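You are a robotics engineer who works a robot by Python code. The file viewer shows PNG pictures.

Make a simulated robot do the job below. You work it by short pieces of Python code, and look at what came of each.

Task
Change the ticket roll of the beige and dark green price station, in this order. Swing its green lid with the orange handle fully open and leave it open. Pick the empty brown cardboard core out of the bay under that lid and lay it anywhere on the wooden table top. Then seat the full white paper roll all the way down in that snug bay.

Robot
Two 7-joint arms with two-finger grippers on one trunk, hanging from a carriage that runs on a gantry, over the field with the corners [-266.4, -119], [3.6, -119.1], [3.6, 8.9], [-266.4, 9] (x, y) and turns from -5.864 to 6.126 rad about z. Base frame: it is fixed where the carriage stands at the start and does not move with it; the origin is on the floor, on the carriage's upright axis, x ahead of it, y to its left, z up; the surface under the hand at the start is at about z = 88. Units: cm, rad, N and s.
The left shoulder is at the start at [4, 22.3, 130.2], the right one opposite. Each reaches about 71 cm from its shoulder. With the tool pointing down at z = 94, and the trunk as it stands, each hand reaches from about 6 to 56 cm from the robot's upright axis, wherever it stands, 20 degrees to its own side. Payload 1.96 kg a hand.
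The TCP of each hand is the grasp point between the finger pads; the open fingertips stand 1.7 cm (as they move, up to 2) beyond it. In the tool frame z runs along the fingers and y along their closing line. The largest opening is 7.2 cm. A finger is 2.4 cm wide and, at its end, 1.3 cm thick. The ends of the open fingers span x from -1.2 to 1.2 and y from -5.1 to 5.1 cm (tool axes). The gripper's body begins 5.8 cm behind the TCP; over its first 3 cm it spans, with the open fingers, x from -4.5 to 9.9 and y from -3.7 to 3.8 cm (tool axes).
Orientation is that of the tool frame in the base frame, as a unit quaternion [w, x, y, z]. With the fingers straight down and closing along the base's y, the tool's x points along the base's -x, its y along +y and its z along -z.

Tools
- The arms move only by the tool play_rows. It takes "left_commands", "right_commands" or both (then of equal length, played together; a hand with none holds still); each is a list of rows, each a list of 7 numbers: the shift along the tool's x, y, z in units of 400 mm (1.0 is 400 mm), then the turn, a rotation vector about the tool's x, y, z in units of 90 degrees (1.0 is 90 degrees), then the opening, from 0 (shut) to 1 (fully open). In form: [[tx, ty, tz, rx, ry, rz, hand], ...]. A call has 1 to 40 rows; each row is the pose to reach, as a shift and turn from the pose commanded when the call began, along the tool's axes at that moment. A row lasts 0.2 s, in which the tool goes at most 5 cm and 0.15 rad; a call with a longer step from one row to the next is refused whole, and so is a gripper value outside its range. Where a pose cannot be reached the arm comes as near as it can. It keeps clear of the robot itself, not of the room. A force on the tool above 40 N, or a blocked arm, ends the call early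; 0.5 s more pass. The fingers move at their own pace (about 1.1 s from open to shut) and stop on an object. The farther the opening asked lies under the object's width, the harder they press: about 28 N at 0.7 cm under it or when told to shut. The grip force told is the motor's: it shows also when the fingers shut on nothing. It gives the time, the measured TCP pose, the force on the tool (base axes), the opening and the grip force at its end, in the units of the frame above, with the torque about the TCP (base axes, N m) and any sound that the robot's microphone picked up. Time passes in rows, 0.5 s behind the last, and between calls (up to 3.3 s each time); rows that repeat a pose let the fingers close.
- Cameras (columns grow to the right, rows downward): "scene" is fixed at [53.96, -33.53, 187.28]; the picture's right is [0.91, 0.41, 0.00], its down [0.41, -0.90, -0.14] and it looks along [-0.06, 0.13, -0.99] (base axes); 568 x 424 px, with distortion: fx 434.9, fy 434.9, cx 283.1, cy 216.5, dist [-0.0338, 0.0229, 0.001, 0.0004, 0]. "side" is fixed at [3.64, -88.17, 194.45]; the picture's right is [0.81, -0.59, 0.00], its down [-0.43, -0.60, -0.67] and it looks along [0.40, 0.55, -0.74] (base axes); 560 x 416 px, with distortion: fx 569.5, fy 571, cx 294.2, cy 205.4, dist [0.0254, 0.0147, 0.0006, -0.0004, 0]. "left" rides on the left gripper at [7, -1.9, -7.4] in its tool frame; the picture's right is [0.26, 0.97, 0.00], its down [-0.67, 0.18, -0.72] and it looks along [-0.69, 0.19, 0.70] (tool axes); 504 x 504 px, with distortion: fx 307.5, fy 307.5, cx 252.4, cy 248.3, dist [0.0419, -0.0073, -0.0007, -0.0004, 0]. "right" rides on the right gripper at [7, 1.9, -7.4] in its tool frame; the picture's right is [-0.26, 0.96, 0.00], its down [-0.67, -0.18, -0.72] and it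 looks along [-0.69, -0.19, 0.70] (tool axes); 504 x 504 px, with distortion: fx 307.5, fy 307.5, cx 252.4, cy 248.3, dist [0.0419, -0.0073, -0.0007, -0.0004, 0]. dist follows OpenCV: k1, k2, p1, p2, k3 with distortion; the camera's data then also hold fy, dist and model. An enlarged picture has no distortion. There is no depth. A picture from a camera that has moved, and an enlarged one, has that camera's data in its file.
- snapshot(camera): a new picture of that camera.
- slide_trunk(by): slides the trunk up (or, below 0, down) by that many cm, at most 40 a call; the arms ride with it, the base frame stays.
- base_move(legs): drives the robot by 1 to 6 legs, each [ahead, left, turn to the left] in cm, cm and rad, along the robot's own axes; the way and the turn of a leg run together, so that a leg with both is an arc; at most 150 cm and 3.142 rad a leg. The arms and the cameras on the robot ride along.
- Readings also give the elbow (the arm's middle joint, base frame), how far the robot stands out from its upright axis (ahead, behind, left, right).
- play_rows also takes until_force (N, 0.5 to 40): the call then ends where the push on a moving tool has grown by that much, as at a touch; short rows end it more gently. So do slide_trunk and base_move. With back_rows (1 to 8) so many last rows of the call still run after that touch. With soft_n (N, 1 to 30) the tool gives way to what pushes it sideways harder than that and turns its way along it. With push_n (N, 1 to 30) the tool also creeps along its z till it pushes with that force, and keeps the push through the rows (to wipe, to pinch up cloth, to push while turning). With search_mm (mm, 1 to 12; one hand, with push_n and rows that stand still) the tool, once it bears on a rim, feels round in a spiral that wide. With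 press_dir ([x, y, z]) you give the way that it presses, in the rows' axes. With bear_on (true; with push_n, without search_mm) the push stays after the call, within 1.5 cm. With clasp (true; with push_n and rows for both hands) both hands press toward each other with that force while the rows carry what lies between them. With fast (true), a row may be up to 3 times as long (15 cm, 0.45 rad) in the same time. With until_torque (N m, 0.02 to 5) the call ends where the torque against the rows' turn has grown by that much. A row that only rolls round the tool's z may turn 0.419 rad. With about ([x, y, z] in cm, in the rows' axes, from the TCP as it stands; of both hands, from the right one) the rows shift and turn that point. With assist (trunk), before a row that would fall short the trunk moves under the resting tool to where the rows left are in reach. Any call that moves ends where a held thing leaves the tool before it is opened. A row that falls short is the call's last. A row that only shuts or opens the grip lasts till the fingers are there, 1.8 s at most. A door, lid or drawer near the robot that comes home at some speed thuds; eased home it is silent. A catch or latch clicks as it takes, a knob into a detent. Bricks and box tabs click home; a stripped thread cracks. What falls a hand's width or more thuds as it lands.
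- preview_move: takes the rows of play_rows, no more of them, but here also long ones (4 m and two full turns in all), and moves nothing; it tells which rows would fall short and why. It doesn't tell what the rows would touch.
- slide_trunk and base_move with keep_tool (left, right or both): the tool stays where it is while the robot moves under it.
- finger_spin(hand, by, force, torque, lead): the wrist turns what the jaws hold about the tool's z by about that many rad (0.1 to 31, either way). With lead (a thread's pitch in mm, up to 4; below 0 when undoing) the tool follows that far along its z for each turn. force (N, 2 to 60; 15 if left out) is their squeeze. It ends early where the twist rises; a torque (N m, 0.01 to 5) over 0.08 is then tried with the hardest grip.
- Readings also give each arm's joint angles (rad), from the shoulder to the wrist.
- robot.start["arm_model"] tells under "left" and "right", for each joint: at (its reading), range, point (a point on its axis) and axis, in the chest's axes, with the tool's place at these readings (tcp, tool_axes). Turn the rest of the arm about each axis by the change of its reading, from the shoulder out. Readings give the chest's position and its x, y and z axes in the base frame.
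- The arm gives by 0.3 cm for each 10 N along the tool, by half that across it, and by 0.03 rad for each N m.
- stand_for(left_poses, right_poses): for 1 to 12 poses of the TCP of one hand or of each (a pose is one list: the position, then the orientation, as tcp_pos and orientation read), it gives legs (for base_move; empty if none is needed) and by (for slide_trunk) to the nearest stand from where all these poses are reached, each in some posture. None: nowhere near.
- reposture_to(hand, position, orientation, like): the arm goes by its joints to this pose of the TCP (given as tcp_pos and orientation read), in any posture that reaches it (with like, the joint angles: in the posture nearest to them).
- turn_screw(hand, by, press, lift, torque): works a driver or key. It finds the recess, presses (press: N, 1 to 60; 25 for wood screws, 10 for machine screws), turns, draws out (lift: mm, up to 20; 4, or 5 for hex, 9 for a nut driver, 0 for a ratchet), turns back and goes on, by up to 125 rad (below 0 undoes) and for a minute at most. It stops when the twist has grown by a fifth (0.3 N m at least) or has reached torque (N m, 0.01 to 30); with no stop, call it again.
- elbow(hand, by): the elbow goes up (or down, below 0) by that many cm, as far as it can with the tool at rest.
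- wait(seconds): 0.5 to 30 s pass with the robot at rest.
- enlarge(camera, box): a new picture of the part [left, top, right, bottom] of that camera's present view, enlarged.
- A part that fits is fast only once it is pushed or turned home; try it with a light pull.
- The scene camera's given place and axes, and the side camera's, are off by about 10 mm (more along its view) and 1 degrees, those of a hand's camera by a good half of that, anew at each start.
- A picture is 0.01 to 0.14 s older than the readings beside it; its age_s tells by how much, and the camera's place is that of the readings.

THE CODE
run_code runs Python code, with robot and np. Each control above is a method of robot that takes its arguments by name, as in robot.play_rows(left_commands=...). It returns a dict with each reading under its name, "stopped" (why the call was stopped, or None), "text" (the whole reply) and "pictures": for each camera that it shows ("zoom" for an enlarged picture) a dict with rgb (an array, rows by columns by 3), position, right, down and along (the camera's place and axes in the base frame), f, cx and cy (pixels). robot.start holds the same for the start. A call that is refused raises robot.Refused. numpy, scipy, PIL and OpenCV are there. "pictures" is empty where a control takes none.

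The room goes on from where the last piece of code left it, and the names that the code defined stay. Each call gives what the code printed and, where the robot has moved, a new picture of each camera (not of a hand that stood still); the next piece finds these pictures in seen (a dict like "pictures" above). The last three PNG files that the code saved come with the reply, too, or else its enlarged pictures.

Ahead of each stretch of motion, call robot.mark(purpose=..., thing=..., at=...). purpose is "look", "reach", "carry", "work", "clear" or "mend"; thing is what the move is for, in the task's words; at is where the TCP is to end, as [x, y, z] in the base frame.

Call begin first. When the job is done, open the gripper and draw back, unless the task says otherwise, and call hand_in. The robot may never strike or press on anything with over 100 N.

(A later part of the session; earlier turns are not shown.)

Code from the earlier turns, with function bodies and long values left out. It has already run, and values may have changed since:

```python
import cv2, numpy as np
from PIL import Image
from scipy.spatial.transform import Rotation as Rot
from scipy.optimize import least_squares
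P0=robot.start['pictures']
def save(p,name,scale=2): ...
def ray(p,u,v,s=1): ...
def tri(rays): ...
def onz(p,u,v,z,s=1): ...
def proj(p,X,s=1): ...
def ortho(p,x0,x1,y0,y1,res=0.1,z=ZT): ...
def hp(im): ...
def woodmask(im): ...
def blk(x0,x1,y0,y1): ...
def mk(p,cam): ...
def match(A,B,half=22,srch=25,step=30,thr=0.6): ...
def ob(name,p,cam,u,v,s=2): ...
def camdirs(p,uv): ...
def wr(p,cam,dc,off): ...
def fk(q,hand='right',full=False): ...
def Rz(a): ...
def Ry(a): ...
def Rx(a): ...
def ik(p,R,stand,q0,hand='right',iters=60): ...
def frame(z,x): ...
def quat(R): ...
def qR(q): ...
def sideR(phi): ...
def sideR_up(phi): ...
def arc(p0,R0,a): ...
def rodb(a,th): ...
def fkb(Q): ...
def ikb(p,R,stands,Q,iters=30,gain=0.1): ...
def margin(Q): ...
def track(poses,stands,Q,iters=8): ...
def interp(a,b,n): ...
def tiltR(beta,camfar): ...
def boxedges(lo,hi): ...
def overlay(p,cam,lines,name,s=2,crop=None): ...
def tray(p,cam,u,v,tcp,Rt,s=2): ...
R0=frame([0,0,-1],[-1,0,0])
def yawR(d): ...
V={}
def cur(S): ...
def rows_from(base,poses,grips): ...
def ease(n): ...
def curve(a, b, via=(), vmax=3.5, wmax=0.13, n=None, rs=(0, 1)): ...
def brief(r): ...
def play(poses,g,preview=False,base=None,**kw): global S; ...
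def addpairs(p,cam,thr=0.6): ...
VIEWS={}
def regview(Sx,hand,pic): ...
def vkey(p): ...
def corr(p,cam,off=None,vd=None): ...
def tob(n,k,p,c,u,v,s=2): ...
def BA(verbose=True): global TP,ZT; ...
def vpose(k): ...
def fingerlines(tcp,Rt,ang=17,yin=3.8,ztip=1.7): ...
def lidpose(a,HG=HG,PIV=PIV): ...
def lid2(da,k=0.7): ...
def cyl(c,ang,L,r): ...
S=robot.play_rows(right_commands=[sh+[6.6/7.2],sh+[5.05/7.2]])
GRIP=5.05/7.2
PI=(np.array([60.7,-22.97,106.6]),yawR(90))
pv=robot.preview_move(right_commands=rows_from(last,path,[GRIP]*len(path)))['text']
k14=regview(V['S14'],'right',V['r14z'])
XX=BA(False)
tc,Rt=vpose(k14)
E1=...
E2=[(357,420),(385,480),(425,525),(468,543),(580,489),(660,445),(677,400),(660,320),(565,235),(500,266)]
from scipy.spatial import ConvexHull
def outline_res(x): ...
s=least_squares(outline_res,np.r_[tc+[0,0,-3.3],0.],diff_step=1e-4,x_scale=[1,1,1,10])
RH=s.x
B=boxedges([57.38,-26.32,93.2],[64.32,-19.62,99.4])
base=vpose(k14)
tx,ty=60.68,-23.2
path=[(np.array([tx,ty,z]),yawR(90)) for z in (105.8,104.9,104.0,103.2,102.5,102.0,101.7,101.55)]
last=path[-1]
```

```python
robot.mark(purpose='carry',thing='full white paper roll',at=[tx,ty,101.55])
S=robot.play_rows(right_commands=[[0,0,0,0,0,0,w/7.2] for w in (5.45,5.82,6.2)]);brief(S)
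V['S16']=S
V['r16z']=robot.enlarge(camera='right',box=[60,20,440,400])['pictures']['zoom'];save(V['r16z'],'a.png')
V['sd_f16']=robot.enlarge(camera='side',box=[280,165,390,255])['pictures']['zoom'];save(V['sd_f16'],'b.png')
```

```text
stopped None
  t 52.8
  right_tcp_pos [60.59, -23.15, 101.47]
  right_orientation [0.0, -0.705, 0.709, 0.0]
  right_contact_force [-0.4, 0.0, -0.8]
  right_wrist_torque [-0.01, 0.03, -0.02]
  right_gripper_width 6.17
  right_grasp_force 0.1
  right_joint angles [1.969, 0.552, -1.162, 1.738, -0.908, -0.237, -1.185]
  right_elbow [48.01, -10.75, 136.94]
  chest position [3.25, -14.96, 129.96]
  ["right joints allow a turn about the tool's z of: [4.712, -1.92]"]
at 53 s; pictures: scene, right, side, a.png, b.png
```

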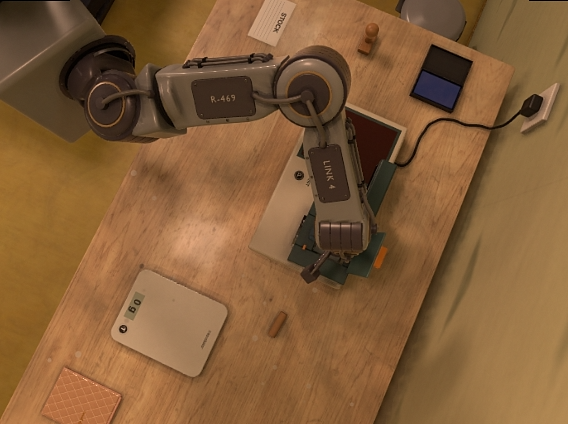

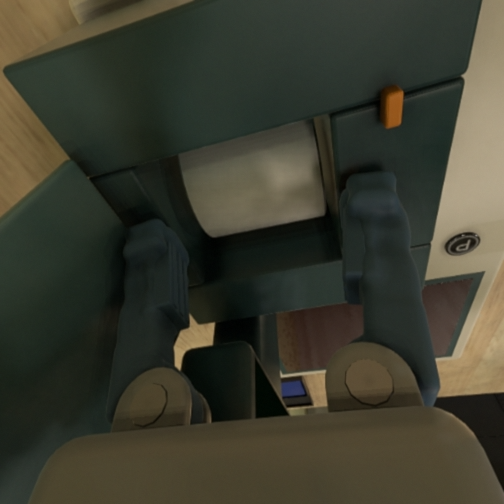

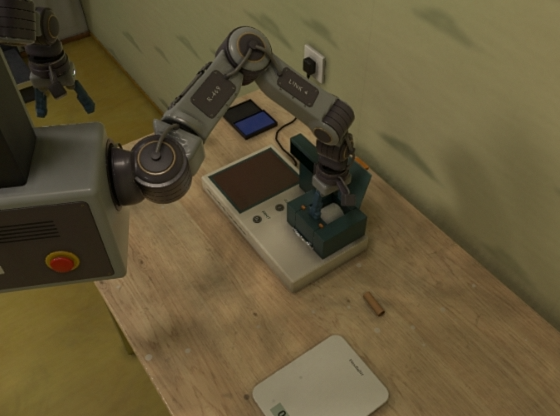

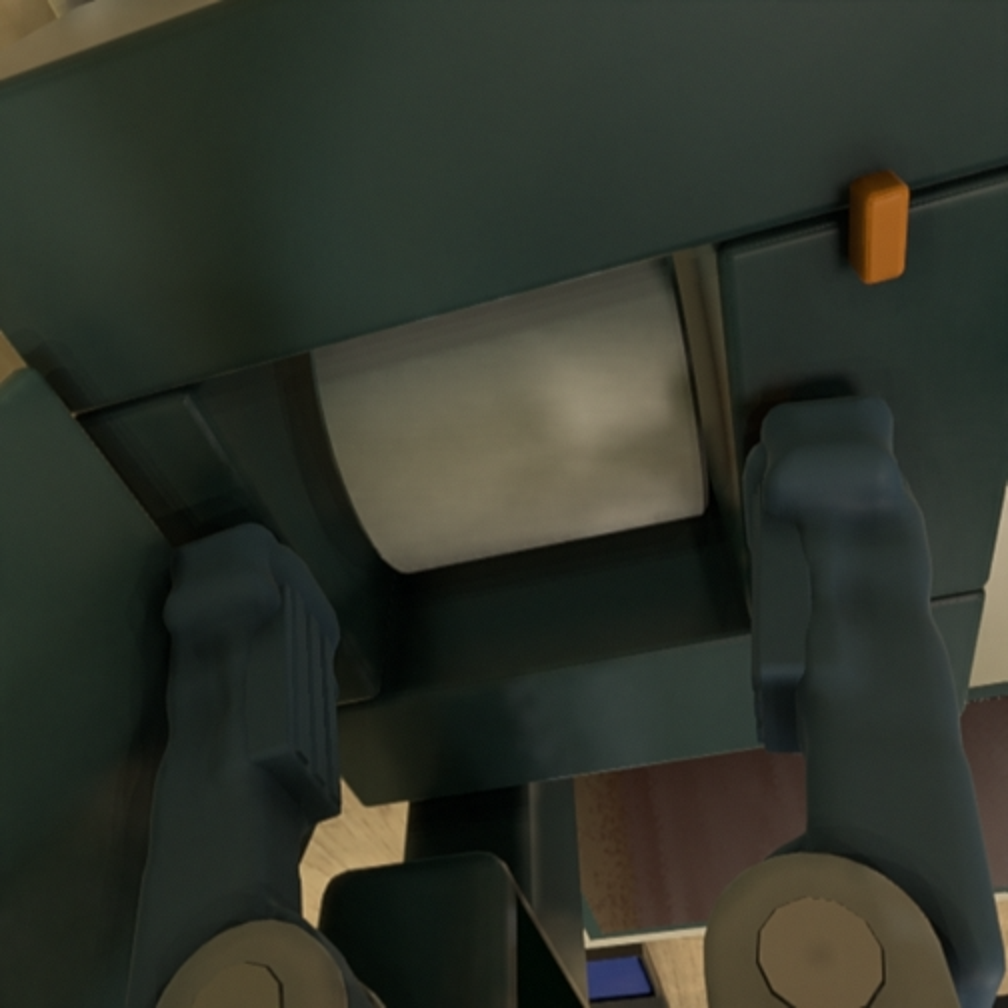

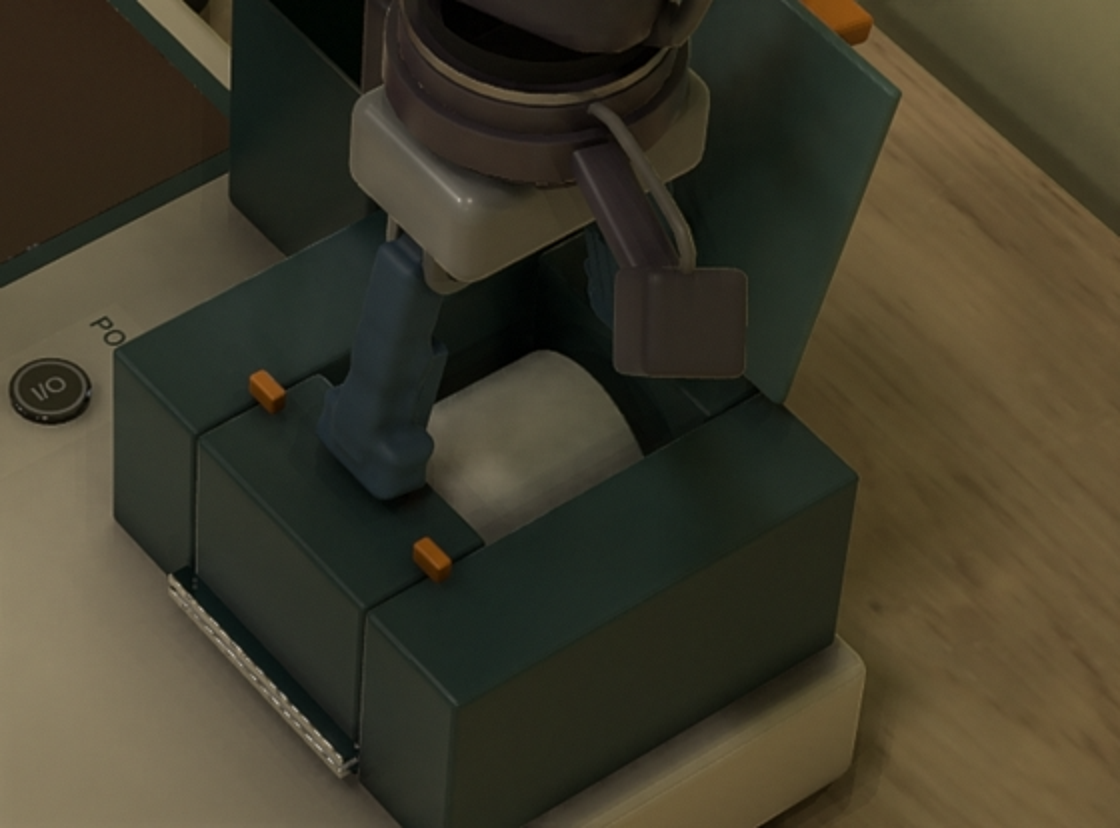

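```python
k16=regview(V['S16'],'right',V['r16z'])
ob('bayFR',V['r16z'],'right',716,244);ob('bayBR',V['r16z'],'right',189,390);ob('smFL',V['r16z'],'right',985,592);ob('bayBL',V['r16z'],'right',380,697);ob('tabR',V['r16z'],'right',880,232)
XX=BA(False)
E1=[(312,360),(327,430),(352,505),(385,560),(408,574),(550,546),(700,516),(706,480),(695,400),(675,280)]
E2=[(440,400),(500,368),(545,350),(580,367),(615,403),(641,452)]
def outline_res(x):
    C=np.vstack(cyl(x[:3],x[3],5.7,2.75));r=[]
    for p,c,E,w in ((V['r16z'],'right',E1,1/4),(V['sd_f16'],'side',E2,1/2.5)):
        uv=proj(corr(p,c),C,2);h=ConvexHull(uv);r.append(w*(np.array(E)@h.equations[:,:2].T+h.equations[:,2]).max(1))
    return np.concatenate(r)
s=least_squares(outline_res,[60.6,-23,96,0.1],diff_step=1e-4,x_scale=[1,1,1,10]);print(s.x,s.fun,'floor',XX['floorBL'][0],XX['floorBR'][0])
base=last
END=(np.array([50,-25,117.]),yawR(80))
path=curve(base,END,via=[[60.4,-23.2,108],[58,-23.5,116]],vmax=3.0,rs=(0.4,1));n=len(path)
gr=[6.2/7.2]*4+[1]*(n-4)
for p in path:print(p[0])
print(robot.preview_move(right_commands=rows_from(base,path,gr))['text'])
```

```text
[ 60.64 -22.77  95.7   -0.32] [ 0.57 -0.15 -0.13 -0.16  0.46  0.6   0.64 -0.04 -0.27  0.06 -0.18 -0.18 -0.73 -0.69  0.24  0.35] floor [ 64.28 -19.64  93.21] [ 64.31 -26.38  93.26]
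[ 60.58 -23.21 103.05]
[ 60.3  -23.23 105.13]
[ 59.75 -23.31 107.59]
[ 58.8  -23.45 110.2 ]
[ 57.37 -23.68 112.67]
[ 55.5  -24.   114.69]
[ 53.4  -24.37 116.03]
[ 51.45 -24.73 116.73]
[ 50. -25. 117.]
every row is in reach
at 53 s; pictures: scene, side
```

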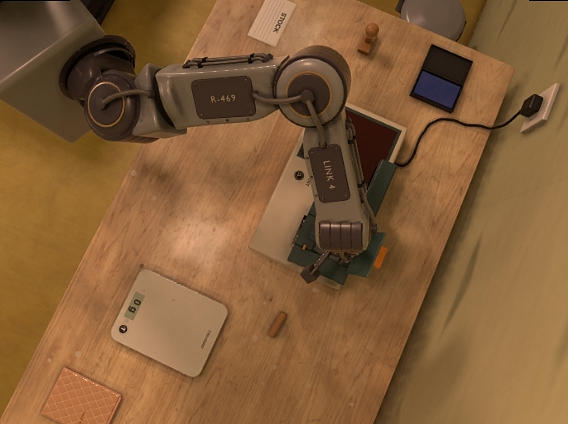

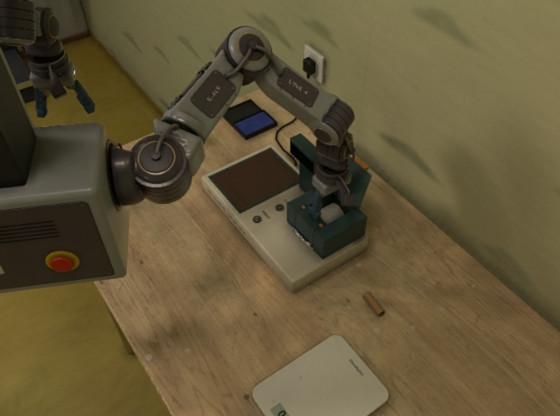

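```python
END=(np.array([48,-24,116.]),yawR(90))
path=curve(base,END,via=[[60.4,-23.2,108],[57,-23.4,115]],vmax=3.0);n=len(path)
gr=[6.2/7.2]*4+[1]*(n-4)
pv=robot.preview_move(right_commands=rows_from(base,path,gr))['text'];print(pv)
if pv.startswith('every row'):
    robot.mark(purpose='clear',thing='full white paper roll',at=list(map(float,END[0])))
    play(path,gr,base=base)
    V['sc_end']=robot.enlarge(camera='scene',box=[290,205,394,283])['pictures']['zoom'];save(V['sc_end'],'a.png')
    V['sd_end']=robot.enlarge(camera='side',box=[280,135,410,250])['pictures']['zoom'];save(V['sd_end'],'b.png')
    e=robot.snapshot(camera='side')['pictures']['side']['rgb'];f=robot.snapshot(camera='scene')['pictures']['scene']['rgb']
    top=np.hstack([P0['side']['rgb'],e]);bot=np.hstack([P0['scene']['rgb'],f])[:,:top.shape[1]]
    Image.fromarray(np.vstack([top,bot])).save('c.png')
```

```text
every row is in reach
stopped None
  t 55.1
  right_tcp_pos [48.07, -23.89, 115.94]
  right_orientation [-0.002, -0.705, 0.709, 0.0]
  right_contact_force [0.4, -0.3, 0.8]
  right_wrist_torque [0.03, -0.02, -0.01]
  right_gripper_width 7.22
  right_grasp_force 0.1
  right_joint angles [2.238, 0.075, -1.742, 2.428, -1.084, -0.492, -1.574]
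  right_elbow [38.14, -5.55, 146.18]
  chest position [3.36, -15.0, 130.19]
  ["right joints allow a turn about the tool's z of: [4.538, -1.396]"]
at 55 s; pictures: scene, right, side, a.png, b.png, c.png
```

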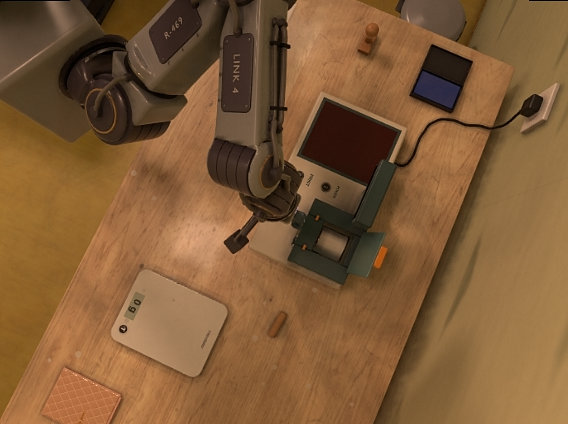

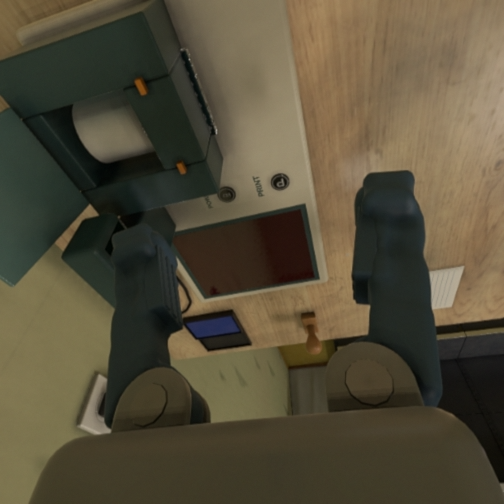

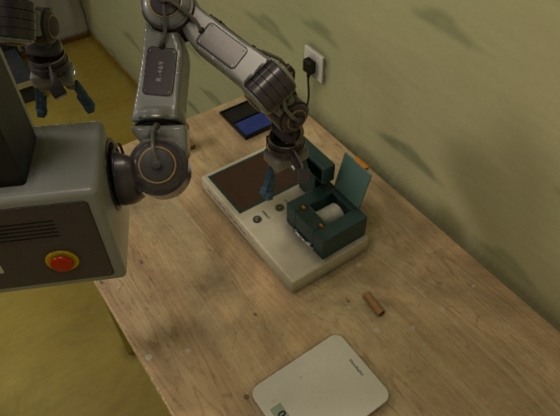

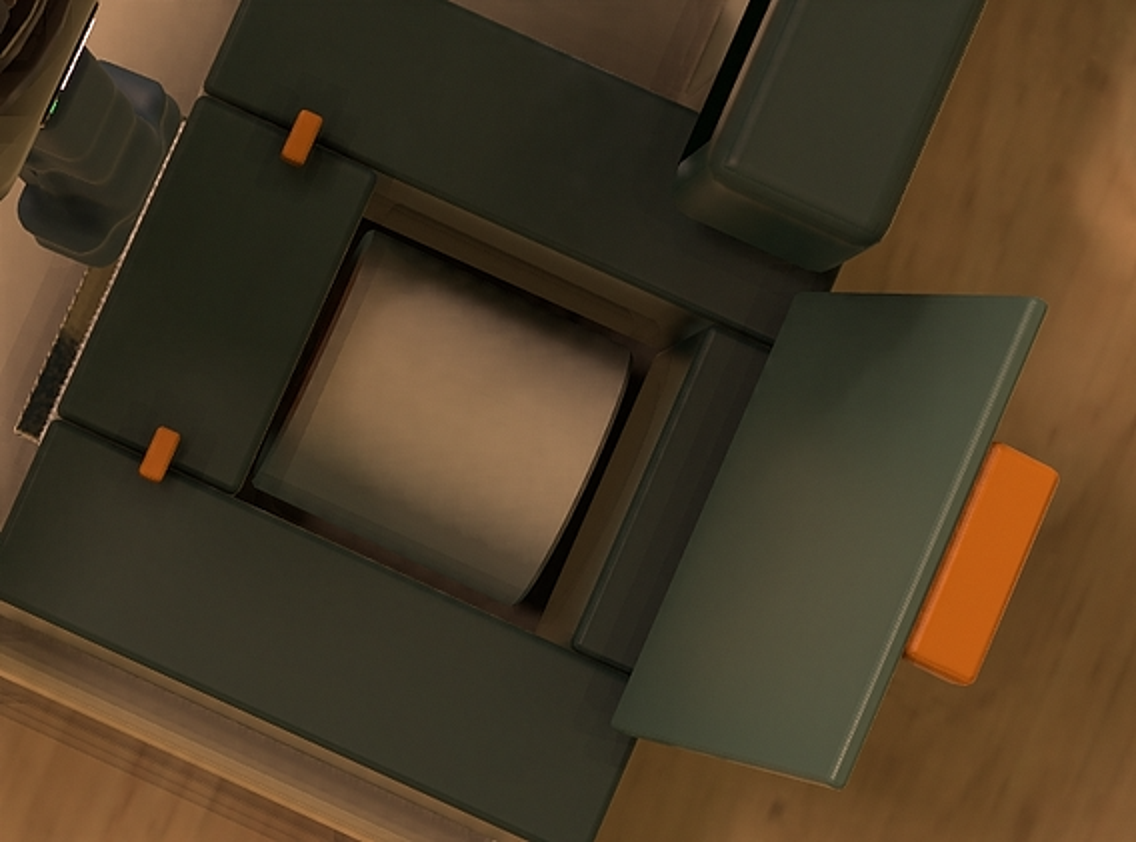

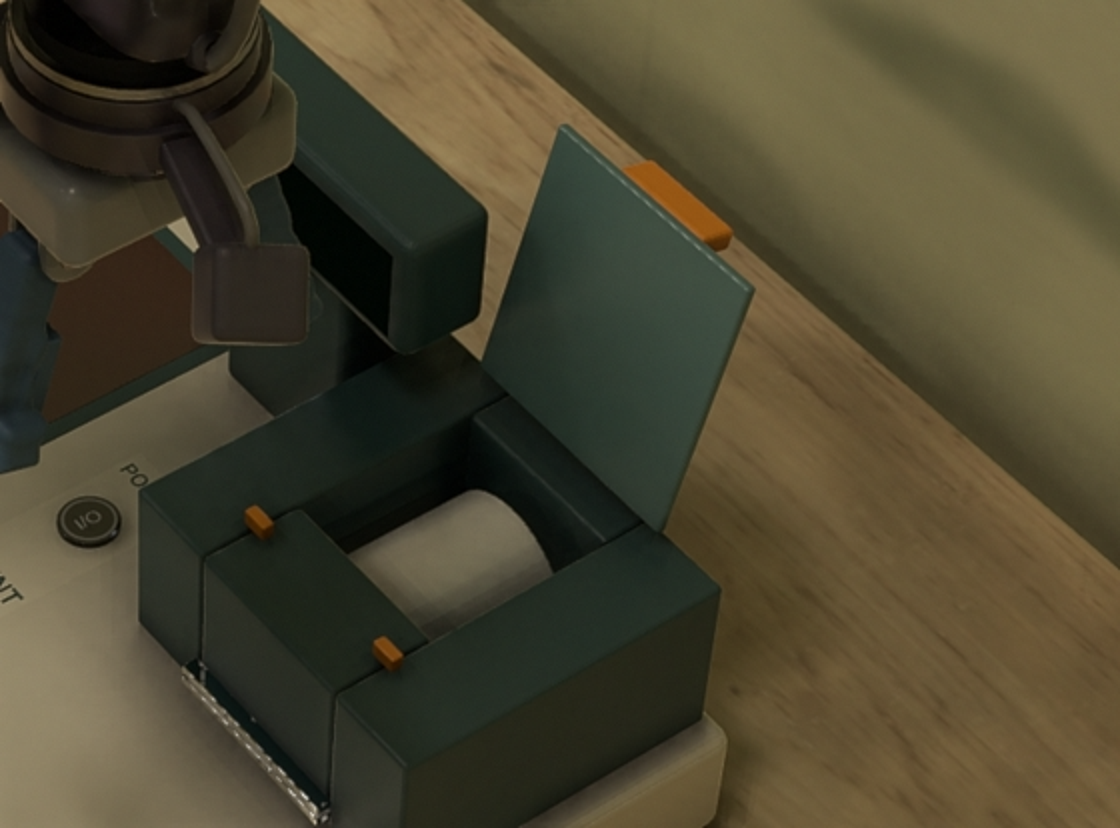

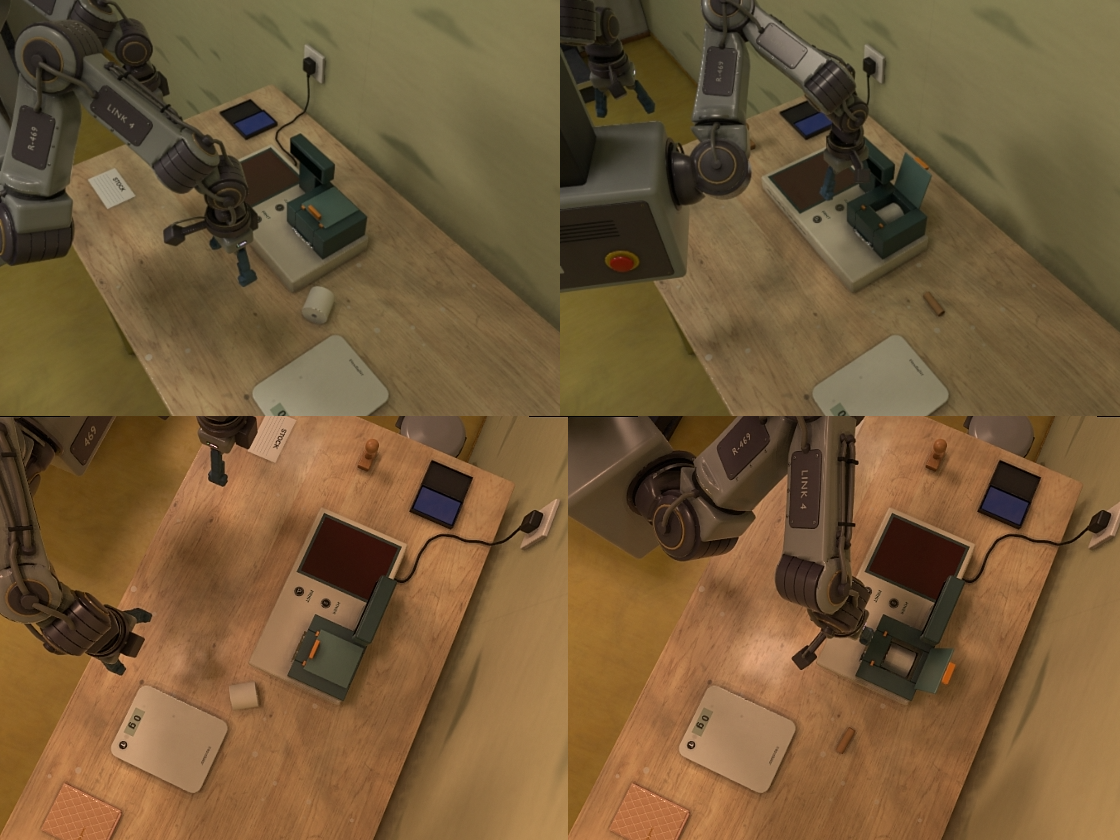

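Request:
hand_in()

```text
Handed in.
```

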